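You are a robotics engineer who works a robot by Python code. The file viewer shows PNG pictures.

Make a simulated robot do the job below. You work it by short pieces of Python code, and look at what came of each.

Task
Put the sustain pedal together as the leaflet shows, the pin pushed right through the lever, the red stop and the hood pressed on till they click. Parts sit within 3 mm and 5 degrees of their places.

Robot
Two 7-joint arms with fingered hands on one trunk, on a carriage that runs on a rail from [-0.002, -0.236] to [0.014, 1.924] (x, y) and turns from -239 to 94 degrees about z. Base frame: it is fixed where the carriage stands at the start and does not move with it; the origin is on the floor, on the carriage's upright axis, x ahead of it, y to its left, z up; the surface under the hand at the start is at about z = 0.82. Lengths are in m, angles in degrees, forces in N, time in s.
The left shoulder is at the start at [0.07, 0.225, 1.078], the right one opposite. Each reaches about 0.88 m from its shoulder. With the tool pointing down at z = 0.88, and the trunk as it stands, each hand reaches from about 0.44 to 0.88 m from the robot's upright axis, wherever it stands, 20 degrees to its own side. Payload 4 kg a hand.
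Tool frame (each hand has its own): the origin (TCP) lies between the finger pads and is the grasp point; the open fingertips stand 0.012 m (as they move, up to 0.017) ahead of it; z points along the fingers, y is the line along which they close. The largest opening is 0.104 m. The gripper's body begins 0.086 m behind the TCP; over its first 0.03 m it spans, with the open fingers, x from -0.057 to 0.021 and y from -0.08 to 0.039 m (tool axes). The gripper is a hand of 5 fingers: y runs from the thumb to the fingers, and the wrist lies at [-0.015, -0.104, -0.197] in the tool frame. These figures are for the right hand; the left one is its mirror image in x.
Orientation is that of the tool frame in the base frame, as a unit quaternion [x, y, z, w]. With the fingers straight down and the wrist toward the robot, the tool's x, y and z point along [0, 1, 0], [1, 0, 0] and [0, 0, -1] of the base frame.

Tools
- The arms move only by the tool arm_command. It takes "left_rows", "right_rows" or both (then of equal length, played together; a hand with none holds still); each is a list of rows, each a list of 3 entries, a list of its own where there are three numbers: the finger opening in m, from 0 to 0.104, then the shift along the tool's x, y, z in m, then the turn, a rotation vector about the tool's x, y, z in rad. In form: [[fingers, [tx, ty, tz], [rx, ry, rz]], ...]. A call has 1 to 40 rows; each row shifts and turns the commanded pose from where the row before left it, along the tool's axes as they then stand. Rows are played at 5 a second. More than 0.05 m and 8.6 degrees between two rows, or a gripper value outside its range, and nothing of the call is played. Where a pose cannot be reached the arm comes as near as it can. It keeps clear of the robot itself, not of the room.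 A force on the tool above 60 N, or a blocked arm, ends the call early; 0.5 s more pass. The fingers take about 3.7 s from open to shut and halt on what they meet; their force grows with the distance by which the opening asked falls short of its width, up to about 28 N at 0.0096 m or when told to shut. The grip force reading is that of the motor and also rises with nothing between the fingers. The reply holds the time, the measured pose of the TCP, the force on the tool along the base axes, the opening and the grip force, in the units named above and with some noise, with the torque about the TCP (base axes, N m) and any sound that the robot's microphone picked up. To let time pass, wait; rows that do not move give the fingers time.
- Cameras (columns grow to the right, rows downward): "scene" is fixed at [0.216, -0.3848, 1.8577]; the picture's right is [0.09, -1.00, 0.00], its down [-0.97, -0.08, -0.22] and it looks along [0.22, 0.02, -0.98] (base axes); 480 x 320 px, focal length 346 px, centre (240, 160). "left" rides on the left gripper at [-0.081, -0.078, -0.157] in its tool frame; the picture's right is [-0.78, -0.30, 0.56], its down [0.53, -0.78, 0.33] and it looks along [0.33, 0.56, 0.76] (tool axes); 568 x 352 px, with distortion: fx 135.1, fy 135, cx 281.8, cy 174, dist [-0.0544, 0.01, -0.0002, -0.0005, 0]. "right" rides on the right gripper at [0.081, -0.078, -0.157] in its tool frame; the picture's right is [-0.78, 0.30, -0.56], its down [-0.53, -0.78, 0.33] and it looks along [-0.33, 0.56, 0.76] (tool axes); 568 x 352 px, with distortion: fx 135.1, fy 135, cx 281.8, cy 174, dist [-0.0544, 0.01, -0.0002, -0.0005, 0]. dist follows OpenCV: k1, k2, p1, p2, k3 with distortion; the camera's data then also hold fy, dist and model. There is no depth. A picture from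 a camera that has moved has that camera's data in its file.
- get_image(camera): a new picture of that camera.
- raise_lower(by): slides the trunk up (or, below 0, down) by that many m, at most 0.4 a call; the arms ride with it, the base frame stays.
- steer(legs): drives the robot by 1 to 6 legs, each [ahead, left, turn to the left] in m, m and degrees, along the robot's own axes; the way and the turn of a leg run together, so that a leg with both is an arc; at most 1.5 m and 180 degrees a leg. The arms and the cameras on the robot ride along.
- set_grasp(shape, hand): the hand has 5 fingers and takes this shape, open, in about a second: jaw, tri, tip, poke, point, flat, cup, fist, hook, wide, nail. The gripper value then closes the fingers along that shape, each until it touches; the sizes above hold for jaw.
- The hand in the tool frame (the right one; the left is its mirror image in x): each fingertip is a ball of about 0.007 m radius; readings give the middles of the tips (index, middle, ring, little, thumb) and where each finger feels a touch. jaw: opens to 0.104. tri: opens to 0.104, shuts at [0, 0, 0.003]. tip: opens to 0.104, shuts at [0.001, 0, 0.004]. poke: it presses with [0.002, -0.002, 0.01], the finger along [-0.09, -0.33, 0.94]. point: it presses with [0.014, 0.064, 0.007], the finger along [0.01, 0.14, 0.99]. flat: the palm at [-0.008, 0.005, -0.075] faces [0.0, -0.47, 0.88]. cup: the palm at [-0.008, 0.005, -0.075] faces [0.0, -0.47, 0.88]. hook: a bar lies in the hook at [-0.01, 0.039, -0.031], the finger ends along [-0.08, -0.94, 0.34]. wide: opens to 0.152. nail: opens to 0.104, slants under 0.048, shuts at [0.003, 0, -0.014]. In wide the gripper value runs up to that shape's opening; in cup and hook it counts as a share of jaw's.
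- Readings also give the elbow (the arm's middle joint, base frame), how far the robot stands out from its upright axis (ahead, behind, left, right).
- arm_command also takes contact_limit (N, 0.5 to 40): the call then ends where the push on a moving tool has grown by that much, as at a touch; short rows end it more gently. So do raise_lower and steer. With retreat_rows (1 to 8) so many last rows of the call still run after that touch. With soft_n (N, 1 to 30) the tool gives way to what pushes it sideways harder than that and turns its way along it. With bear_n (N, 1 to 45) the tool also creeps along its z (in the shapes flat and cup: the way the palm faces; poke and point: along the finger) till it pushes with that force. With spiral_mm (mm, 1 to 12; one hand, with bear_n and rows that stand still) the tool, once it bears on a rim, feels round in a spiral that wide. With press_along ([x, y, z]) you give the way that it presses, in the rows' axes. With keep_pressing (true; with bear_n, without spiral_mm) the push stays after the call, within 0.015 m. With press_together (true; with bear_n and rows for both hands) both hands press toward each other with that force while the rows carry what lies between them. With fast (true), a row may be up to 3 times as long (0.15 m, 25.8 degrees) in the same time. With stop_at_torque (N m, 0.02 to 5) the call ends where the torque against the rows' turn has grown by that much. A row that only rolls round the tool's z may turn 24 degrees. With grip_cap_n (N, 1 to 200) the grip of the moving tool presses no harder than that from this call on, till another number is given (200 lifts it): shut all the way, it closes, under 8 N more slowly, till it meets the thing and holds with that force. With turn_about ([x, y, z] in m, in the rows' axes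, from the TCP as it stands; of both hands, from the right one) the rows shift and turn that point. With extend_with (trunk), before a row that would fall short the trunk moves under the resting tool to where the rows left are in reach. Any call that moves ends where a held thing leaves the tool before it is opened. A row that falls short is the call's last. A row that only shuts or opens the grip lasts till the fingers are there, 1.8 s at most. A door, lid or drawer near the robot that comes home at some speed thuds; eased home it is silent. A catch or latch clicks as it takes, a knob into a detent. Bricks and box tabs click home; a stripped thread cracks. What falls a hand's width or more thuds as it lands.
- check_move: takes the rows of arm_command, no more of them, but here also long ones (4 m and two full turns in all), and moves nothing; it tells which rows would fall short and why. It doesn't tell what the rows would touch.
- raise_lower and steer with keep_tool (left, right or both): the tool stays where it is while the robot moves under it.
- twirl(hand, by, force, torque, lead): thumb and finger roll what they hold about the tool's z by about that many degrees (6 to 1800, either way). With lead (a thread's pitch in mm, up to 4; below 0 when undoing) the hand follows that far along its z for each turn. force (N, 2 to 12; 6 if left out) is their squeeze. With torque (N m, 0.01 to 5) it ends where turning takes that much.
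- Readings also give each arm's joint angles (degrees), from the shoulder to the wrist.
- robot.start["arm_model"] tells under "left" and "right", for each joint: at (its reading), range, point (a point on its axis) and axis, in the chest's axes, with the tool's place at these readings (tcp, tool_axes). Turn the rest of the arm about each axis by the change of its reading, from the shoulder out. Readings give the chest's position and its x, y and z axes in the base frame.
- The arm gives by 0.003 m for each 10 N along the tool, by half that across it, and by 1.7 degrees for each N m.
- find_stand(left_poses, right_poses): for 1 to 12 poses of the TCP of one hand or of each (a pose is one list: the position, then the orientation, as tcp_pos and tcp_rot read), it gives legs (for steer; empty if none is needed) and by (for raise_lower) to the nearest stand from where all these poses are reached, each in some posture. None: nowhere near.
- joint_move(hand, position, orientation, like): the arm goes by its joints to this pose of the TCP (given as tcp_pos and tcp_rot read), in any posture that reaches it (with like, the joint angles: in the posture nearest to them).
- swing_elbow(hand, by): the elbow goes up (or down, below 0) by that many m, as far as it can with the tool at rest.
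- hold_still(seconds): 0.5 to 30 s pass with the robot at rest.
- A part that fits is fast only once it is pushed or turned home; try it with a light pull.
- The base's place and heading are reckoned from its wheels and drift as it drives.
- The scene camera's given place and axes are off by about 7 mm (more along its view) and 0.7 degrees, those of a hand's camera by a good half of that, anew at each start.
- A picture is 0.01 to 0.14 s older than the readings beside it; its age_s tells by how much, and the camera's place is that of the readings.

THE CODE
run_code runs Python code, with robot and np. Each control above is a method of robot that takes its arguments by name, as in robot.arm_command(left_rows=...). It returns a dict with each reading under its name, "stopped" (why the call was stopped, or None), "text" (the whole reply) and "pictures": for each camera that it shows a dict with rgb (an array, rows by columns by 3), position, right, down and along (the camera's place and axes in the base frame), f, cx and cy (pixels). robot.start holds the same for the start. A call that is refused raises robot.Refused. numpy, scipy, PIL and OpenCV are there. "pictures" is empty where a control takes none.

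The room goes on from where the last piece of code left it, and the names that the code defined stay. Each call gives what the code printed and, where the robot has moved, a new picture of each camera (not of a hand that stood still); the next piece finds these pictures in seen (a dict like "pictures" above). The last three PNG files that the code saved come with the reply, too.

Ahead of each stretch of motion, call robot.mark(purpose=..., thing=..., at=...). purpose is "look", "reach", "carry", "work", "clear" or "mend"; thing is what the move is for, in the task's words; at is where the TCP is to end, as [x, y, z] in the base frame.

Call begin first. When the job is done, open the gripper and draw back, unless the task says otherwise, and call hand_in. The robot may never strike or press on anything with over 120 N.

Request:
begin()

```text
The code runs in /workdir/runs/start0.
time: 0.0
left_tcp_pos: [0.6239, -0.0208, 1.1435]
left_tcp_rot: [0.708, 0.706, 0.0, 0.0]
left_force: [0.0, -0.1, -0.5]
left_ft_torque: [0.01, -0.01, 0.03]
left_width: 0.1036
left_finger_force: 0.1
left_shape: jaw
left_fingertips: [[-0.0056, 0.0586, 0.0027], [0.011, 0.0593, 0.004], [0.0279, 0.0598, -0.0001], [0.0424, 0.0567, -0.0197], [-0.0005, -0.0588, 0.0029]]
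left_joint angles: [93.8, -3.6, -40.8, 67.6, 34.6, -113.5, 43.1]
left_elbow: [0.4063, 0.1899, 1.1145]
right_tcp_pos: [0.2878, -0.4458, 1.0923]
right_tcp_rot: [0.707, 0.707, 0.0, 0.0]
right_force: [0.2, 0.6, -0.3]
right_ft_torque: [-0.02, 0.0, -0.03]
right_width: 0.1037
right_finger_force: 0.0
right_shape: jaw
right_fingertips: [[0.006, 0.0578, 0.0026], [-0.0111, 0.0592, 0.0037], [-0.0282, 0.0587, -0.0006], [-0.0435, 0.0571, -0.0188], [-0.0002, -0.0587, 0.0025]]
right_joint angles: [-20.3, 75.2, 83.6, 126.2, 98.9, -115.2, 23.8]
right_elbow: [0.0493, -0.561, 1.0153]
trunk travel left (down, up): [-0.573, 0.367]
robot x, y, heading: [0.0001, -0.0001, 0.1]
stands out: [0.701, 0.228, 2.145, 0.622]
chest position: [-0.0001, -0.0003, 1.0781]
chest axes: [[1.0, 0.0, 0.0], [0.0, 1.0, 0.0], [0.0, 0.0, 1.0]]
at 0 s; pictures: scene, right, left
```

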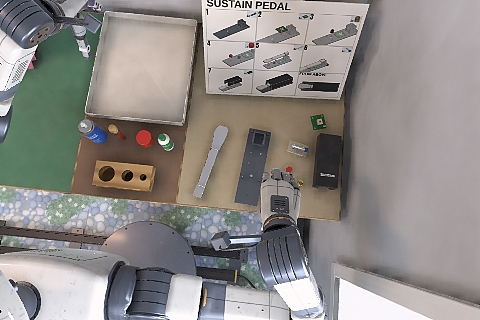

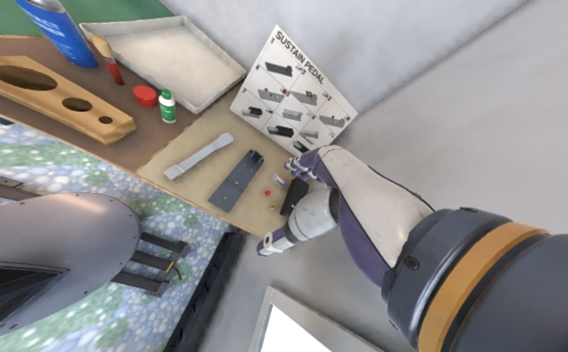

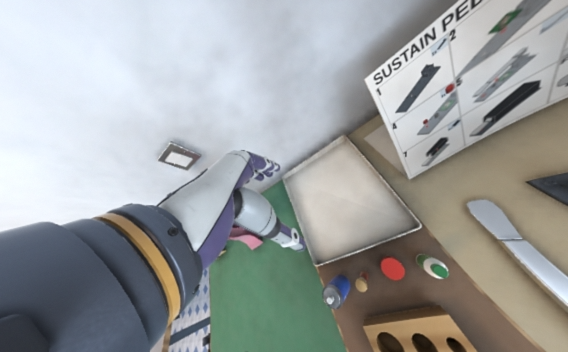

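```python
from PIL import Image
import cv2
print(robot.start.keys())
P=robot.start['pictures']
for k,v in P.items():
    print(k,{a:b for a,b in v.items() if a!='rgb'})
def crop(rgb,x0,y0,x1,y1,s,name):
    im=Image.fromarray(np.asarray(rgb).astype(np.uint8)).crop((x0,y0,x1,y1)).resize((int((x1-x0)*s),int((y1-y0)*s)),Image.BICUBIC)
    im.save(name)
crop(P['scene']['rgb'],195,0,375,110,7,'a.png')
crop(P['scene']['rgb'],180,100,360,230,7,'b.png')
print(robot.start['arm_model'])
print(robot.start['text'])
```

```text
dict_keys(['stopped', 'text', 'time', 'left_tcp_pos', 'left_tcp_rot', 'left_force', 'left_ft_torque', 'left_width', 'left_finger_force', 'left_shape', 'left_fingertips', 'left_joint angles', 'left_elbow', 'right_tcp_pos', 'right_tcp_rot', 'right_force', 'right_ft_torque', 'right_width', 'right_finger_force', 'right_shape', 'right_fingertips', 'right_joint angles', 'right_elbow', 'trunk travel left (down, up)', 'robot x, y, heading', 'stands out', 'chest position', 'chest axes', 'pictures', 'arm_model'])
scene {'position': array([ 0.216 , -0.3848,  1.8577]), 'right': array([ 0.0852, -0.9964,  0.    ]), 'down': array([-0.9717, -0.0831, -0.2211]), 'along': array([ 0.2203,  0.0188, -0.9753]), 'f': 345.5, 'cx': 240.0, 'cy': 160.0, 'age_s': 0.07}
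right {'position': array([ 0.2081, -0.3638,  1.2487]), 'right': array([ 0.2959, -0.7767,  0.556 ]), 'down': array([-0.7767, -0.5345, -0.3333]), 'along': array([ 0.556 , -0.3333, -0.7614]), 'f': 135.1, 'cx': 281.8, 'cy': 174.0, 'fy': 135.0, 'dist': array([-0.0544,  0.01  , -0.0002, -0.0005,  0.    ]), 'model': 'radial', 'age_s': 0.04}
left {'position': array([ 0.545 , -0.1013,  1.302 ]), 'right': array([-0.2957, -0.7761, -0.557 ]), 'down': array([-0.7771,  0.5345, -0.3322]), 'along': array([ 0.5556,  0.3346, -0.7612]), 'f': 135.1, 'cx': 281.8, 'cy': 174.0, 'fy': 135.0, 'dist': array([-0.0544,  0.01  , -0.0002, -0.0005,  0.    ]), 'model': 'radial', 'age_s': 0.044}
{'left': {'at': [93.8, -3.61, -40.77, 67.61, 34.56, -113.52, 43.11], 'range': [[-66.0, 170.0], [-23.0, 147.0], [-147.0, 147.0], [2.0, 144.0], [-164.0, 164.0], [-115.0, 115.0], [-172.0, 172.0]], 'point': [[0.07, 0.155, 0.0], [0.07, 0.225, 0.0], [0.1716, 0.2186, 0.0068], [0.4067, 0.1905, 0.0376], [0.456, 0.1302, 0.1069], [0.5202, -0.0062, 0.2639], [0.5533, -0.0062, 0.22]], 'axis': [[0.0, -1.0, 0.0], [-0.0664, 0.0, 0.9978], [-0.9958, 0.063, -0.0662], [-0.0042, -0.7558, -0.6548], [-0.2948, 0.6266, -0.7214], [-0.5456, -0.7302, -0.4113], [-0.6017, -0.0004, 0.7987]], 'slides': [False, False, False, False, False, False, False], 'tcp': [0.6246, -0.0211, 0.0667], 'tool_axes': [[-0.0004, 1.0, 0.0002], [1.0, 0.0004, -0.0001], [-0.0001, 0.0002, -1.0]]}, 'right': {'at': [-20.27, 75.18, 83.6, 126.17, 98.87, -115.17, 23.8], 'range': [[-66.0, 170.0], [-23.0, 147.0], [-147.0, 147.0], [2.0, 144.0], [-164.0, 164.0], [-115.0, 115.0], [-172.0, 172.0]], 'point': [[0.07, -0.155, 0.0], [0.07, -0.225, 0.0], [0.0609, -0.3236, -0.0245], [0.0486, -0.5588, -0.0644], [0.0938, -0.54, 0.0278], [0.1821, -0.4605, 0.2101], [0.2152, -0.4605, 0.1662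]], 'axis': [[0.0, -1.0, 0.0], [-0.9381, 0.0, 0.3464], [-0.0886, -0.9667, -0.24], [-0.8949, -0.0285, 0.4454], [0.4054, 0.3652, 0.838], [0.3223, -0.915, 0.2428], [0.6018, 0.0001, -0.7986]], 'slides': [False, False, False, False, False, False, False], 'tcp': [0.2865, -0.4455, 0.0129], 'tool_axes': [[0.0, 1.0, 0.0001], [1.0, 0.0, 0.0], [0.0, 0.0001, -1.0]]}}
time: 0.0
left_tcp_pos: [0.6239, -0.0208, 1.1435]
left_tcp_rot: [0.708, 0.706, 0.0, 0.0]
left_force: [0.0, -0.1, -0.5]
left_ft_torque: [0.01, -0.01, 0.03]
left_width: 0.1036
left_finger_force: 0.1
left_shape: jaw
left_fingertips: [[-0.0056, 0.0586, 0.0027], [0.011, 0.0593, 0.004], [0.0279, 0.0598, -0.0001], [0.0424, 0.0567, -0.0197], [-0.0005, -0.0588, 0.0029]]
left_joint angles: [93.8, -3.6, -40.8, 67.6, 34.6, -113.5, 43.1]
left_elbow: [0.4063, 0.1899, 1.1145]
right_tcp_pos: [0.2878, -0.4458, 1.0923]
right_tcp_rot: [0.707, 0.707, 0.0, 0.0]
right_force: [0.2, 0.6, -0.3]
right_ft_torque: [-0.02, 0.0, -0.03]
right_width: 0.1037
right_finger_force: 0.0
right_shape: jaw
right_fingertips: [[0.006, 0.0578, 0.0026], [-0.0111, 0.0592, 0.0037], [-0.0282, 0.0587, -0.0006], [-0.0435, 0.0571, -0.0188], [-0.0002, -0.0587, 0.0025]]
right_joint angles: [-20.3, 75.2, 83.6, 126.2, 98.9, -115.2, 23.8]
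right_elbow: [0.0493, -0.561, 1.0153]
trunk travel left (down, up): [-0.573, 0.367]
robot x, y, heading: [0.0001, -0.0001, 0.1]
stands out: [0.701, 0.228, 2.145, 0.622]
chest position: [-0.0001, -0.0003, 1.0781]
chest axes: [[1.0, 0.0, 0.0], [0.0, 1.0, 0.0], [0.0, 0.0, 1.0]]
at 0 s; pictures: a.png, b.png
```

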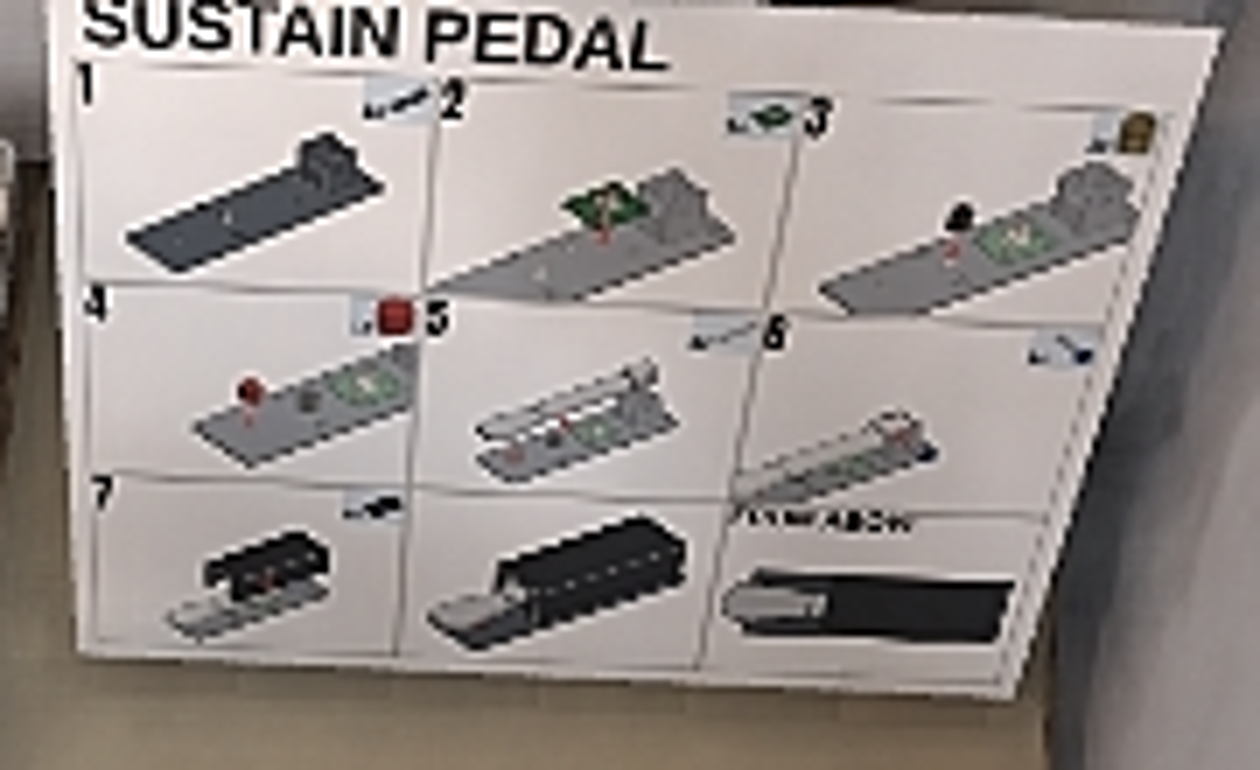

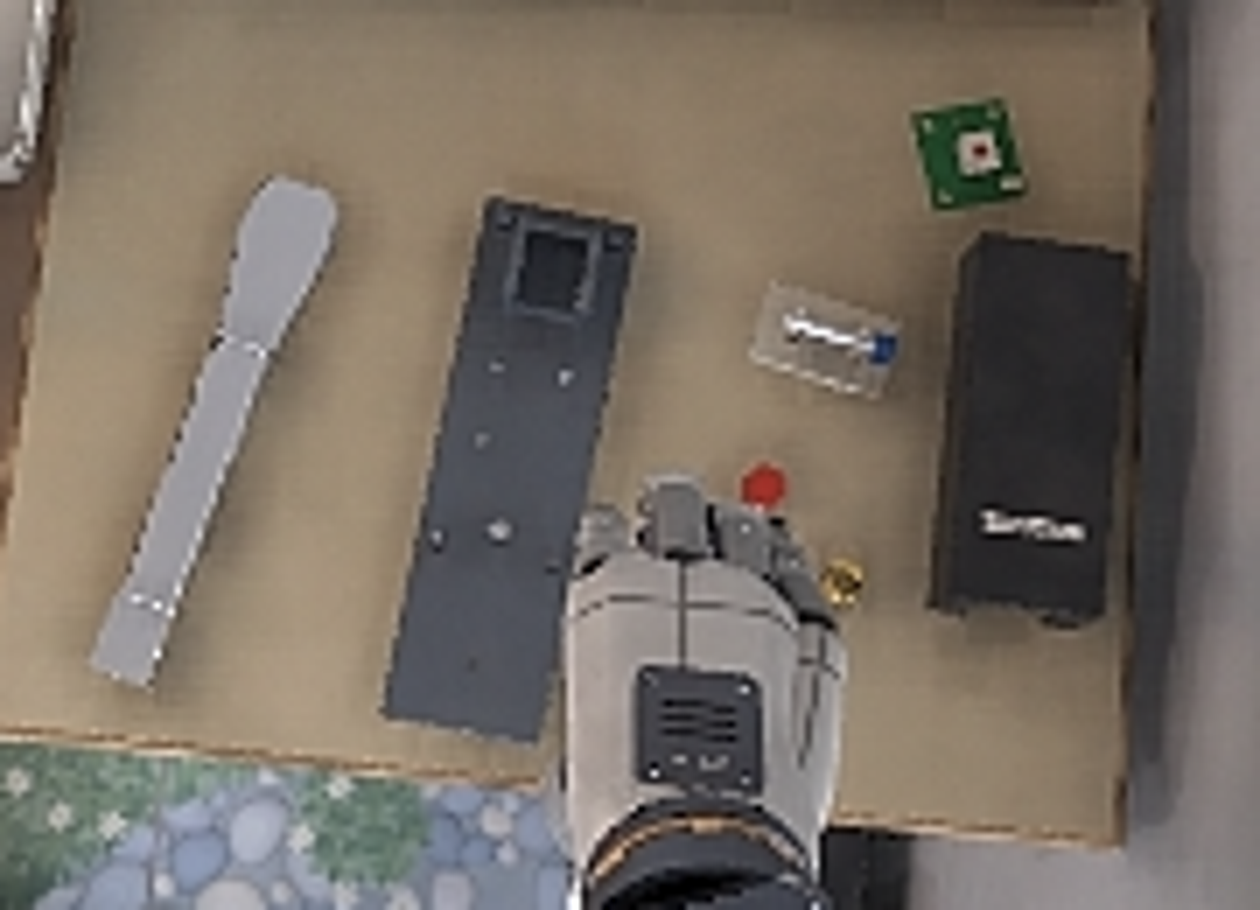

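```python
def avg(cam,n=8):
    acc=None
    for i in range(n):
        r=robot.get_image(camera=cam)
        p=r['pictures'][cam]
        a=np.asarray(p['rgb']).astype(float)
        acc=a if acc is None else acc+a
    q=dict(p); q['rgb']=(acc/n)
    return q
S0=avg('scene',12);R0=avg('right',12);L0=avg('left',12)
print(robot.get_image(camera='scene')['text'][:300])
def crop(rgb,x0,y0,x1,y1,s,name,gam=1):
    a=np.clip(np.asarray(rgb).astype(np.float32),0,255)[y0:y1,x0:x1]
    a=255*(a/255)**gam
    a=cv2.resize(a,None,fx=s,fy=s,interpolation=cv2.INTER_CUBIC)
    Image.fromarray(np.clip(a,0,255).astype(np.uint8)).save(name)
crop(L0['rgb'],360,0,568,190,6,'a.png')
crop(R0['rgb'],150,10,370,250,5,'b.png')
crop(S0['rgb'],0,0,480,320,3,'c.png')
```

```text
taken
at 0 s; pictures: a.png, b.png, c.png
```

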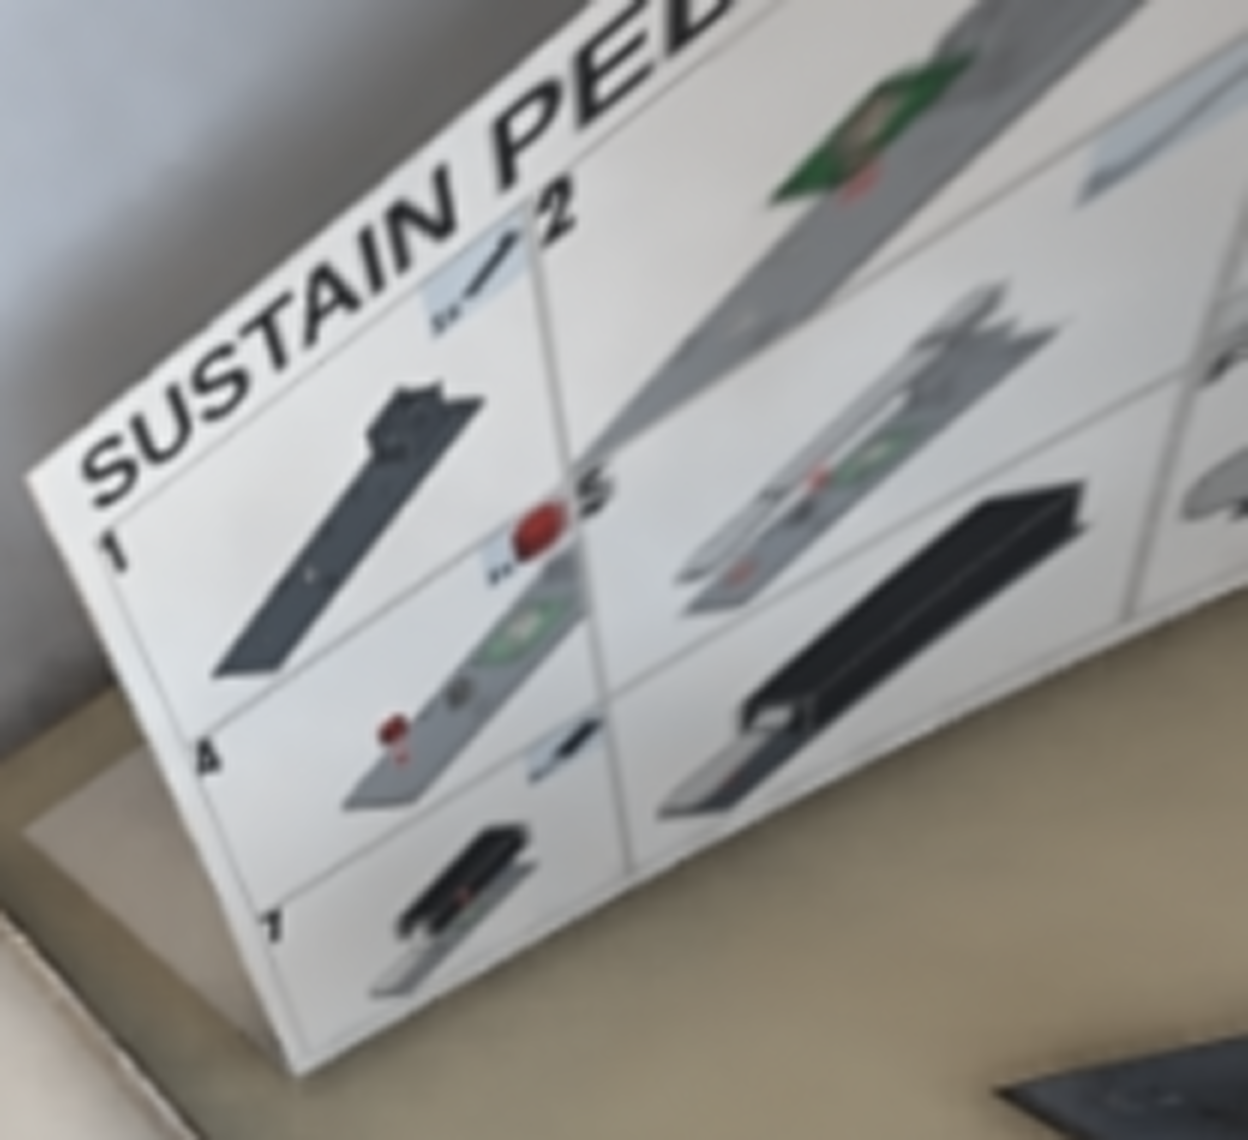

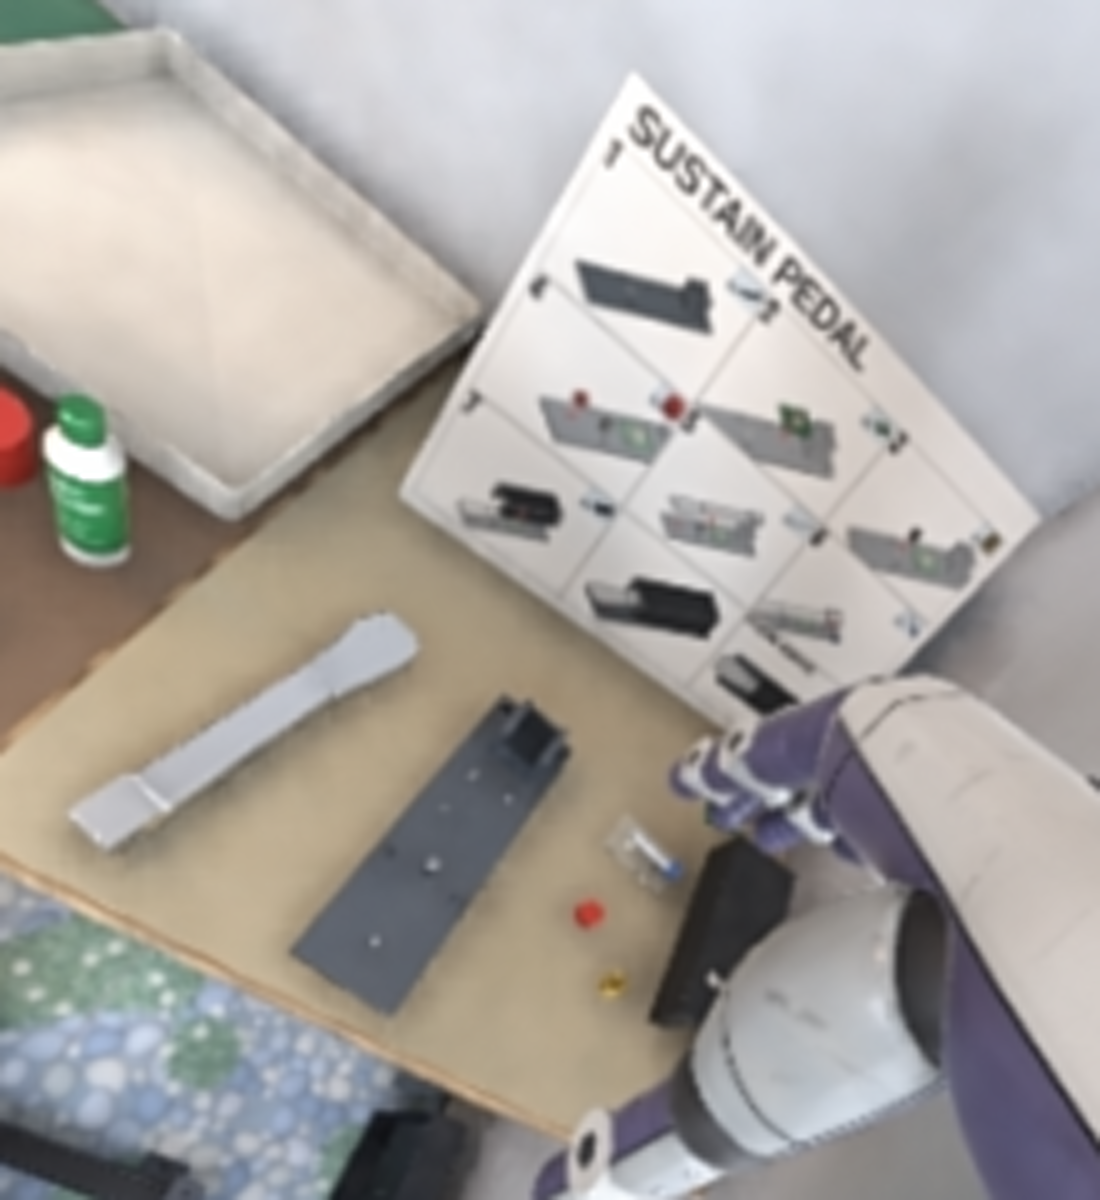

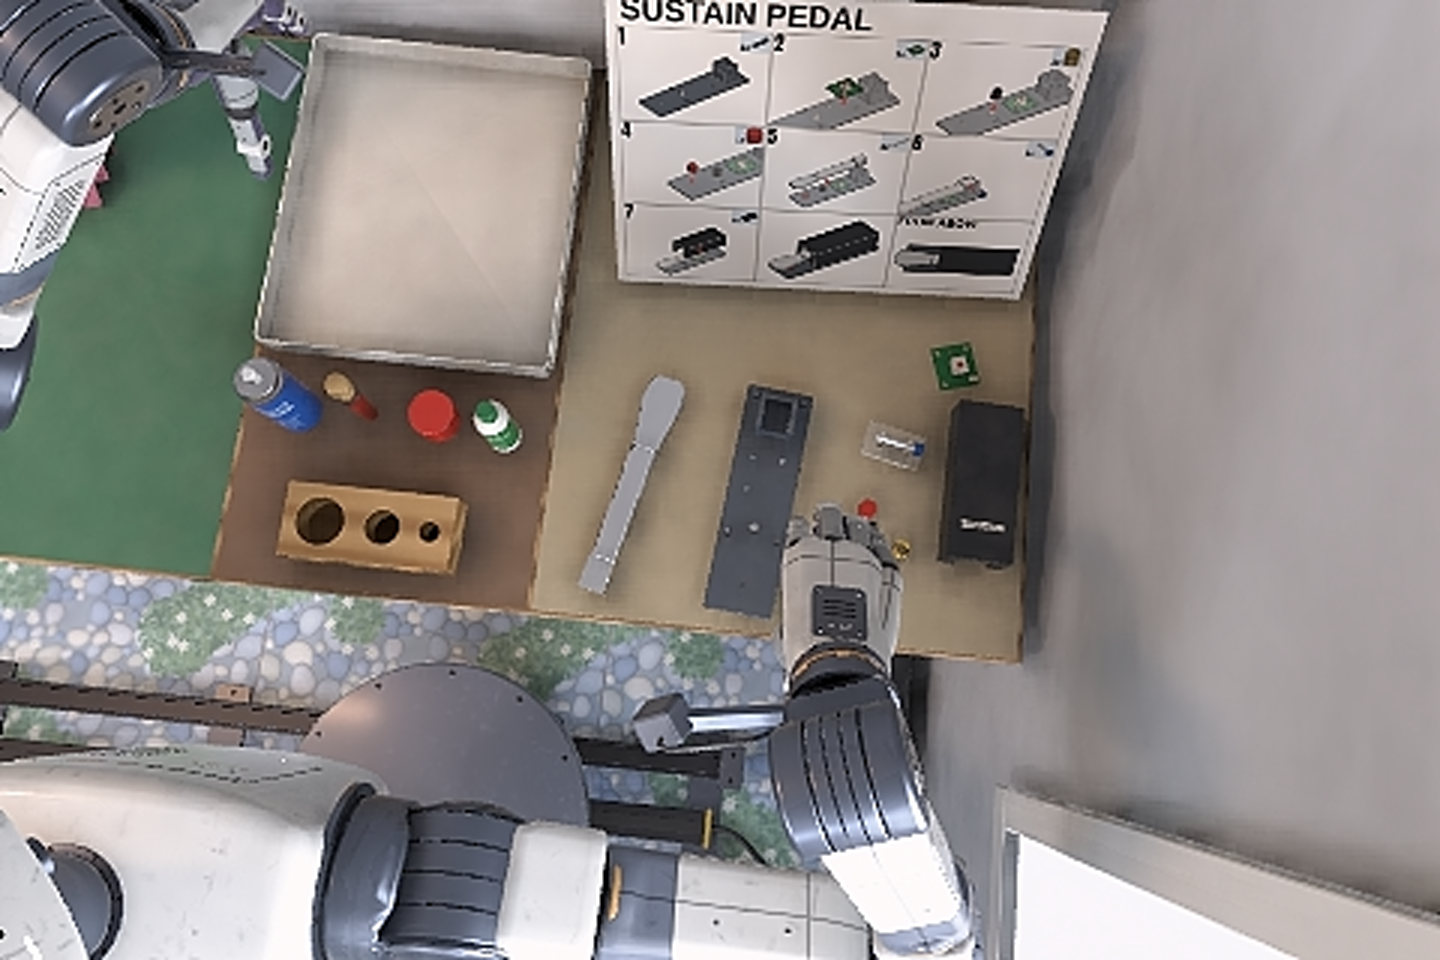

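```python
from scipy.spatial.transform import Rotation as Rot
from scipy.optimize import least_squares
from PIL import ImageDraw
def camR(p): return np.array([p['right'],p['down'],p['along']])
def proj(p,X):
    X=np.asarray(X,float); c=(X-p['position'])@camR(p).T
    x=c[...,0]/c[...,2]; y=c[...,1]/c[...,2]
    if 'dist' in p:
        k1,k2,p1,p2,k3=p['dist']; r2=x*x+y*y; s=1+k1*r2+k2*r2*r2+k3*r2**3
        x,y=x*s+2*p1*x*y+p2*(r2+2*x*x), y*s+p1*(r2+2*y*y)+2*p2*x*y
    u=p['f']*x+p['cx']; v=p.get('fy',p['f'])*y+p['cy']
    u=np.where(c[...,2]>0,u,-1e4)
    return np.stack([u,v],-1)
def ray(p,u,v):
    x=(u-p['cx'])/p['f']; y=(v-p['cy'])/p.get('fy',p['f'])
    if 'dist' in p:
        k1,k2,p1,p2,k3=p['dist']
        def fn(q):
            a,b=q; r2=a*a+b*b; s=1+k1*r2+k2*r2*r2+k3*r2**3
            return [a*s+2*p1*a*b+p2*(r2+2*a*a)-x, b*s+p1*(r2+2*b*b)+2*p2*a*b-y]
        x,y=least_squares(fn,[x,y]).x
    d=np.array([x,y,1.])@camR(p); return d/np.linalg.norm(d)
def onz(p,u,v,z):
    d=ray(p,u,v); return p['position']+d*(z-p['position'][2])/d[2]
def tri(obs):
    A=np.zeros((3,3));b=np.zeros(3)
    for p,u,v in obs:
        d=ray(p,u,v);M=np.eye(3)-np.outer(d,d);A+=M;b+=M@p['position']
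    X=np.linalg.solve(A,b)
    return X,[np.round(proj(p,X)-[u,v],2) for p,u,v in obs]
def ortho(p,x0,x1,y0,y1,z,res,name=None,grid=0.02,gam=1):
    # up = +x, left = +y
    xs=np.arange(x1,x0,-res); ys=np.arange(y1,y0,-res)
    X,Y=np.meshgrid(xs,ys,indexing='ij')
    uv=proj(p,np.stack([X,Y,np.full_like(X,z)],-1)).astype(np.float32)
    a=cv2.remap(np.asarray(p['rgb']).astype(np.float32),uv[...,0],uv[...,1],cv2.INTER_CUBIC)
    a=255*(np.clip(a,0,255)/255)**gam
    im=Image.fromarray(np.clip(a,0,255).astype(np.uint8))
    if grid:
        d=ImageDraw.Draw(im,'RGBA')
        for x in np.arange(np.ceil(x0/grid)*grid,x1,grid):
            r=(x1-x)/res; d.line([(0,r),(im.width,r)],fill=(0,255,255,60)); d.text((2,r),'%.3f'%x,fill=(255,255,0,255))
        for y in np.arange(np.ceil(y0/grid)*grid,y1,grid):
            c=(y1-y)/res; d.line([(c,0),(c,im.height)],fill=(0,255,255,60)); d.text((c+1,2),'%.3f'%y,fill=(255,255,0,255))
    if name: im.save(name)
    return im
ortho(S0,0.26,0.66,-0.72,-0.2,0.82,0.0004,'a.png')
ortho(R0,0.26,0.66,-0.72,-0.2,0.82,0.0004,'b.png')
ortho(L0,0.26,0.66,-0.72,-0.2,0.82,0.0004,'c.png')
```

```text
at 0 s; pictures: a.png, b.png, c.png
```

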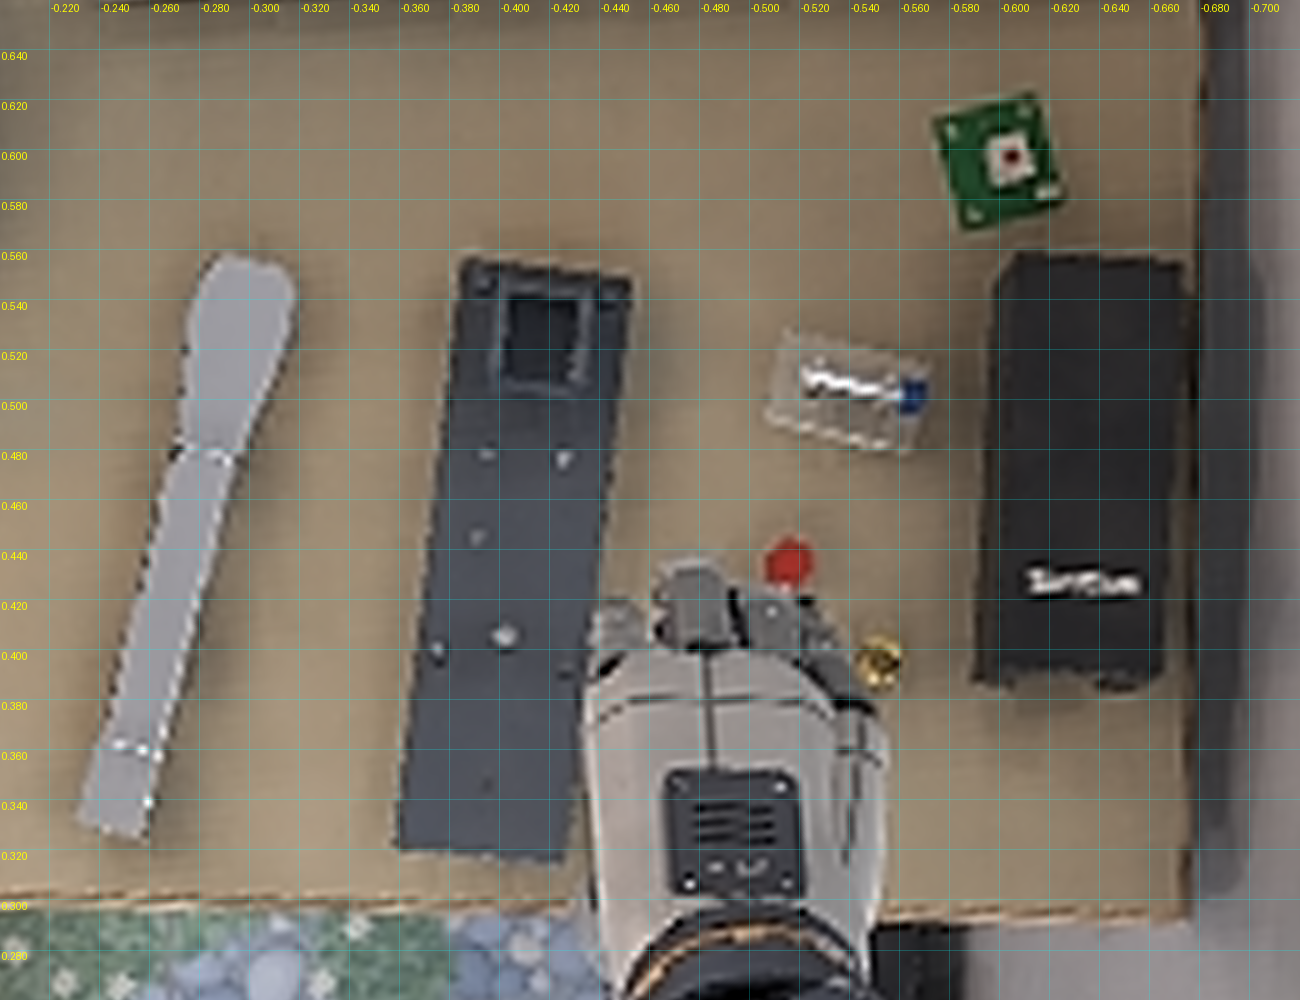

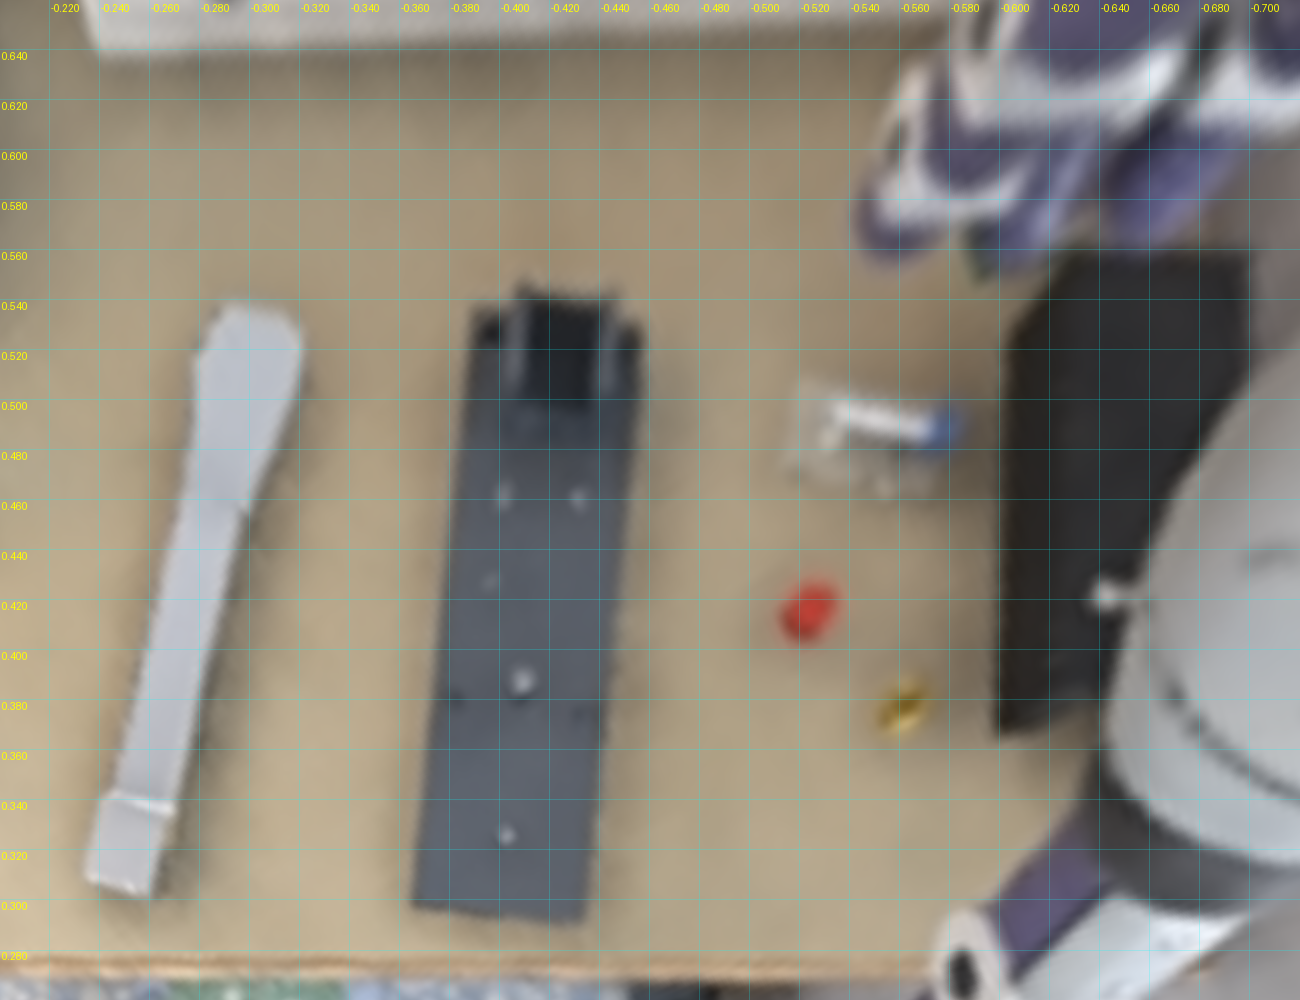

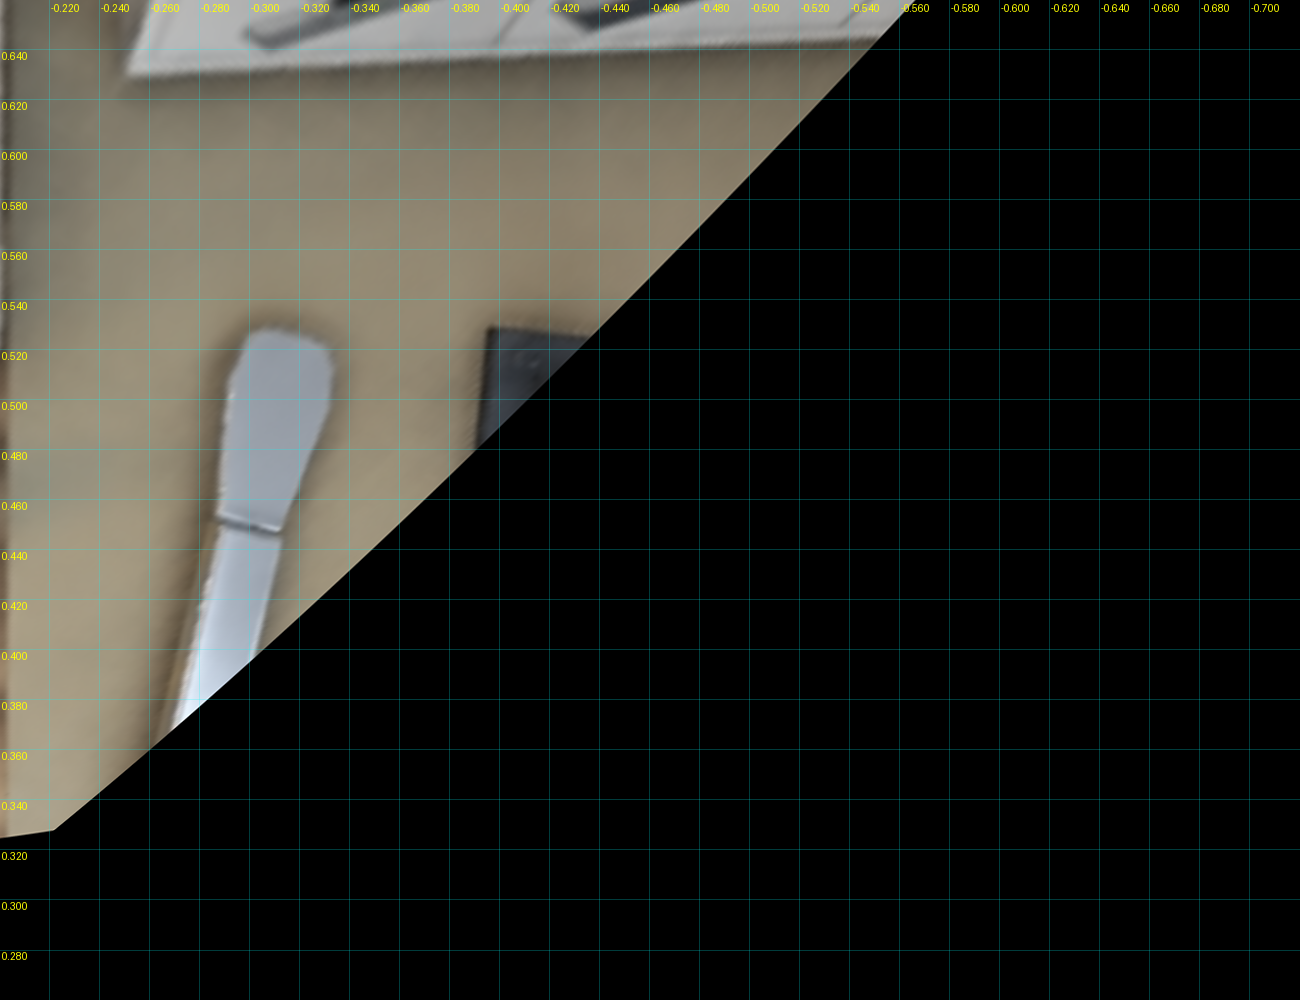

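```python
print('window corner',tri([(S0,333,262.5),(R0,270,286)]))
print('leaflet BL',tri([(S0,205.7,92.8),(R0,229.5,108.5),(L0,409,179)]))
print('leaflet TR',tri([(S0,369.3,4),(R0,357.8,113.5)]))
print('leaflet TL',tri([(R0,276,23.7),(L0,363.7,78.3)]))
print('leaflet BR',onz(S0,339.5,99.5,0.82))
AM=robot.start['arm_model']
def fk(side,q):
    m=AM[side]; R=np.eye(3); t=np.zeros(3); pts=[]
    for i in range(7):
        a=np.array(m['axis'][i]);a/=np.linalg.norm(a);p=np.array(m['point'][i])
        pts.append(R@p+t)
        Ri=Rot.from_rotvec(a*np.radians(q[i]-m['at'][i])).as_matrix()
        t=R@(p-Ri@p)+t; R=R@Ri
    return R@np.array(m['tcp'])+t, R@np.array(m['tool_axes']).T, np.array(pts)
RD=np.array([[0,1,0],[1,0,0],[0,0,-1.]]).T
def Ryaw(deg): return Rot.from_euler('z',deg,degrees=True).as_matrix()@RD
def ik(side,pos,R,chest,head=0,q0=None,w=1e-4):
    C=Rot.from_euler('z',head,degrees=True).as_matrix()
    pos=C.T@(np.array(pos)-chest); R=C.T@R
    m=AM[side]; lo,hi=np.array(m['range']).T
    q0=np.clip(np.array(m['at'] if q0 is None else q0,float),lo+1e-3,hi-1e-3)
    def fn(q):
        p,Rq,_=fk(side,q)
        return np.r_[p-pos,0.2*Rot.from_matrix(R.T@Rq).as_rotvec(),w*np.radians(q-q0)]
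    s=least_squares(fn,q0,bounds=(lo,hi),x_scale=50)
    return s.x,np.linalg.norm(s.fun[:6]),fk(side,s.x)[2]@C.T+chest
for dz in (0,0.15,0.3):
  print('dz',dz)
  for nm,p,y in [('pcb',(0.575,-0.605,0.825),15),('pcb',(0.575,-0.605,0.825),-75),('pcbpl',(0.44,-0.41,0.83),-6),('stop',(0.325,-0.40,0.83),-30),('lev',(0.42,-0.27,0.83),76),('levpl',(0.42,-0.41,0.85),-96),('hood',(0.45,-0.63,0.86),-93),('hood',(0.45,-0.63,0.86),87)]:
    q,e,pts=ik('right',p,Ryaw(y),np.array([0,0,1.078+dz]))
    print(nm,y,np.round(q),round(e,4),np.round(pts[3],2))
```

```text
window corner (array([ 0.16080894, -0.66127167,  0.79999942]), [array([-0.76,  3.26]), array([ 1.54, -3.32])])
leaflet BL (array([ 0.63622756, -0.24224285,  0.83733328]), [array([0.64, 5.55]), array([ 1.34, -1.97]), array([-3.67, -2.08])])
leaflet TR (array([ 0.82341909, -0.6655753 ,  1.08669132]), [array([0.78, 0.45]), array([-0.26, -0.45])])
leaflet TL (array([ 0.77135795, -0.23465861,  1.09542101]), [array([-0.51,  0.19]), array([ 0.22, -1.04])])
leaflet BR [ 0.67579316 -0.66577961  0.82      ]
dz 0
pcb 15 [ 38.  50.   9.  61.  57. -84. -41.] 0.0 [ 0.22 -0.49  0.92]
pcb -75 [ 39.  43.  -4.  76.   5. -98.  57.] 0.0 [ 0.24 -0.46  0.9 ]
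pcbpl -6 [-41.  80.  36. 127.  56. -61.  43.] 0.0 [ 0.05 -0.56  1.03]
stop -30 [-54.  65.  50. 144.  48. -82.  63.] 0.0216 [-0.03 -0.54  0.99]
lev 76 [-65. 102.  52. 118. 117. -49. -51.] 0.0 [ 0.15 -0.55  1.1 ]
levpl -96 [  92.   71.  -98.  122.   66. -115.  143.] 0.0 [ 0.2  -0.54  1.08]
hood -93 [  20.   60.    4.   95.   20. -114.   77.] 0.0 [ 0.15 -0.52  0.93]
hood 87 [  66.   66.  -42.   35.   96. -115. -114.] 0.0 [ 0.21 -0.53  1.03]
dz 0.15
pcb 15 [ 33.  42.  13.  47.  55. -70. -55.] 0.0 [ 0.22 -0.45  1.03]
pcb -75 [ 30.  35.  -1.  64.  -1. -79.  62.] 0.0 [ 0.23 -0.42  1.  ]
pcbpl -6 [-15.  38.  13. 116.  33. -68.  13.] 0.0 [ 0.02 -0.44  0.97]
stop -30 [-35.  27.  20. 135.  12. -73.  37.] 0.0 [-0.09 -0.38  0.97]
lev 76 [  2.  35.   0. 108.  70. -90. -61.] 0.0 [ 0.1  -0.42  0.95]
levpl -96 [  28.   59.  -47.  113.   34. -115.  134.] 0.0 [ 0.17 -0.51  1.07]
hood -93 [ 10.  47.   6.  87.   9. -97.  80.] 0.0 [ 0.13 -0.48  1.01]
hood 87 [  61.   51.   -4.    7.   51. -106. -137.] 0.0019 [ 0.27 -0.49  1.14]
dz 0.3
pcb 15 [ 45.  35.  33.   7.  40. -47. -86.] 0.0187 [ 0.27 -0.43  1.2 ]
pcb -75 [ 37.  27.  -3.  29. -12. -51.  70.] 0.0 [ 0.27 -0.38  1.15]
pcbpl -6 [-12.  22.  12.  94.  26. -49.  -4.] 0.0 [ 0.02 -0.36  1.07]
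stop -30 [-29.   5.  20. 111.   4. -50.  17.] 0.0 [-0.07 -0.26  1.07]
lev 76 [  0.  26.  -3.  86.  62. -77. -81.] 0.0 [ 0.09 -0.37  1.07]
levpl -96 [   2.   22.   -9.   93.  -14. -100.  102.] 0.0 [ 0.1  -0.35  1.06]
hood -93 [ 11.  34.   6.  66.  -4. -76.  82.] 0.0 [ 0.14 -0.42  1.11]
hood 87 [  45.   45.   -4.    7.   61.  -87. -143.] 0.0376 [ 0.25 -0.47  1.22]
at 0 s; pictures: none, as the robot has not moved
```

```python
for i in range(4):
    r=robot.get_image(camera='right'); print(r.keys(), r['pictures']['right']['position'], r['pictures']['right']['along'])
a=np.asarray(robot.get_image(camera='right')['pictures']['right']['rgb']).astype(float)
print((a-R0['rgb']).std())
a=np.asarray(robot.get_image(camera='scene')['pictures']['scene']['rgb']).astype(float)
print((a-S0['rgb']).std())
crop(R0['rgb'],150,180,400,352,5,'a.png')
crop(S0['rgb'],280,150,480,320,6,'b.png')
crop(S0['rgb'],280,0,440,150,7,'c.png')
print(robot.check_move(right_rows=[[0.05,[0,0.07,0.15],[0,0,0]]])['text'])
```

```text
dict_keys(['stopped', 'text', 'taken', 'pictures']) [ 0.2081 -0.3638  1.2487] [ 0.556  -0.3333 -0.7614]
dict_keys(['stopped', 'text', 'taken', 'pictures']) [ 0.2081 -0.3638  1.2487] [ 0.556  -0.3333 -0.7614]
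dict_keys(['stopped', 'text', 'taken', 'pictures']) [ 0.2081 -0.3638  1.2487] [ 0.556  -0.3333 -0.7614]
dict_keys(['stopped', 'text', 'taken', 'pictures']) [ 0.2081 -0.3638  1.2487] [ 0.556  -0.3333 -0.7614]
2.0754580530549953
0.7956305602787046
every row is in reach
right fingertips at the last pose, as now bent (base frame): [[0.415, -0.439, 0.938], [0.416, -0.456, 0.937], [0.416, -0.473, 0.941], [0.414, -0.488, 0.96], [0.298, -0.445, 0.939]]
at 0 s; pictures: scene, a.png, b.png, c.png
```

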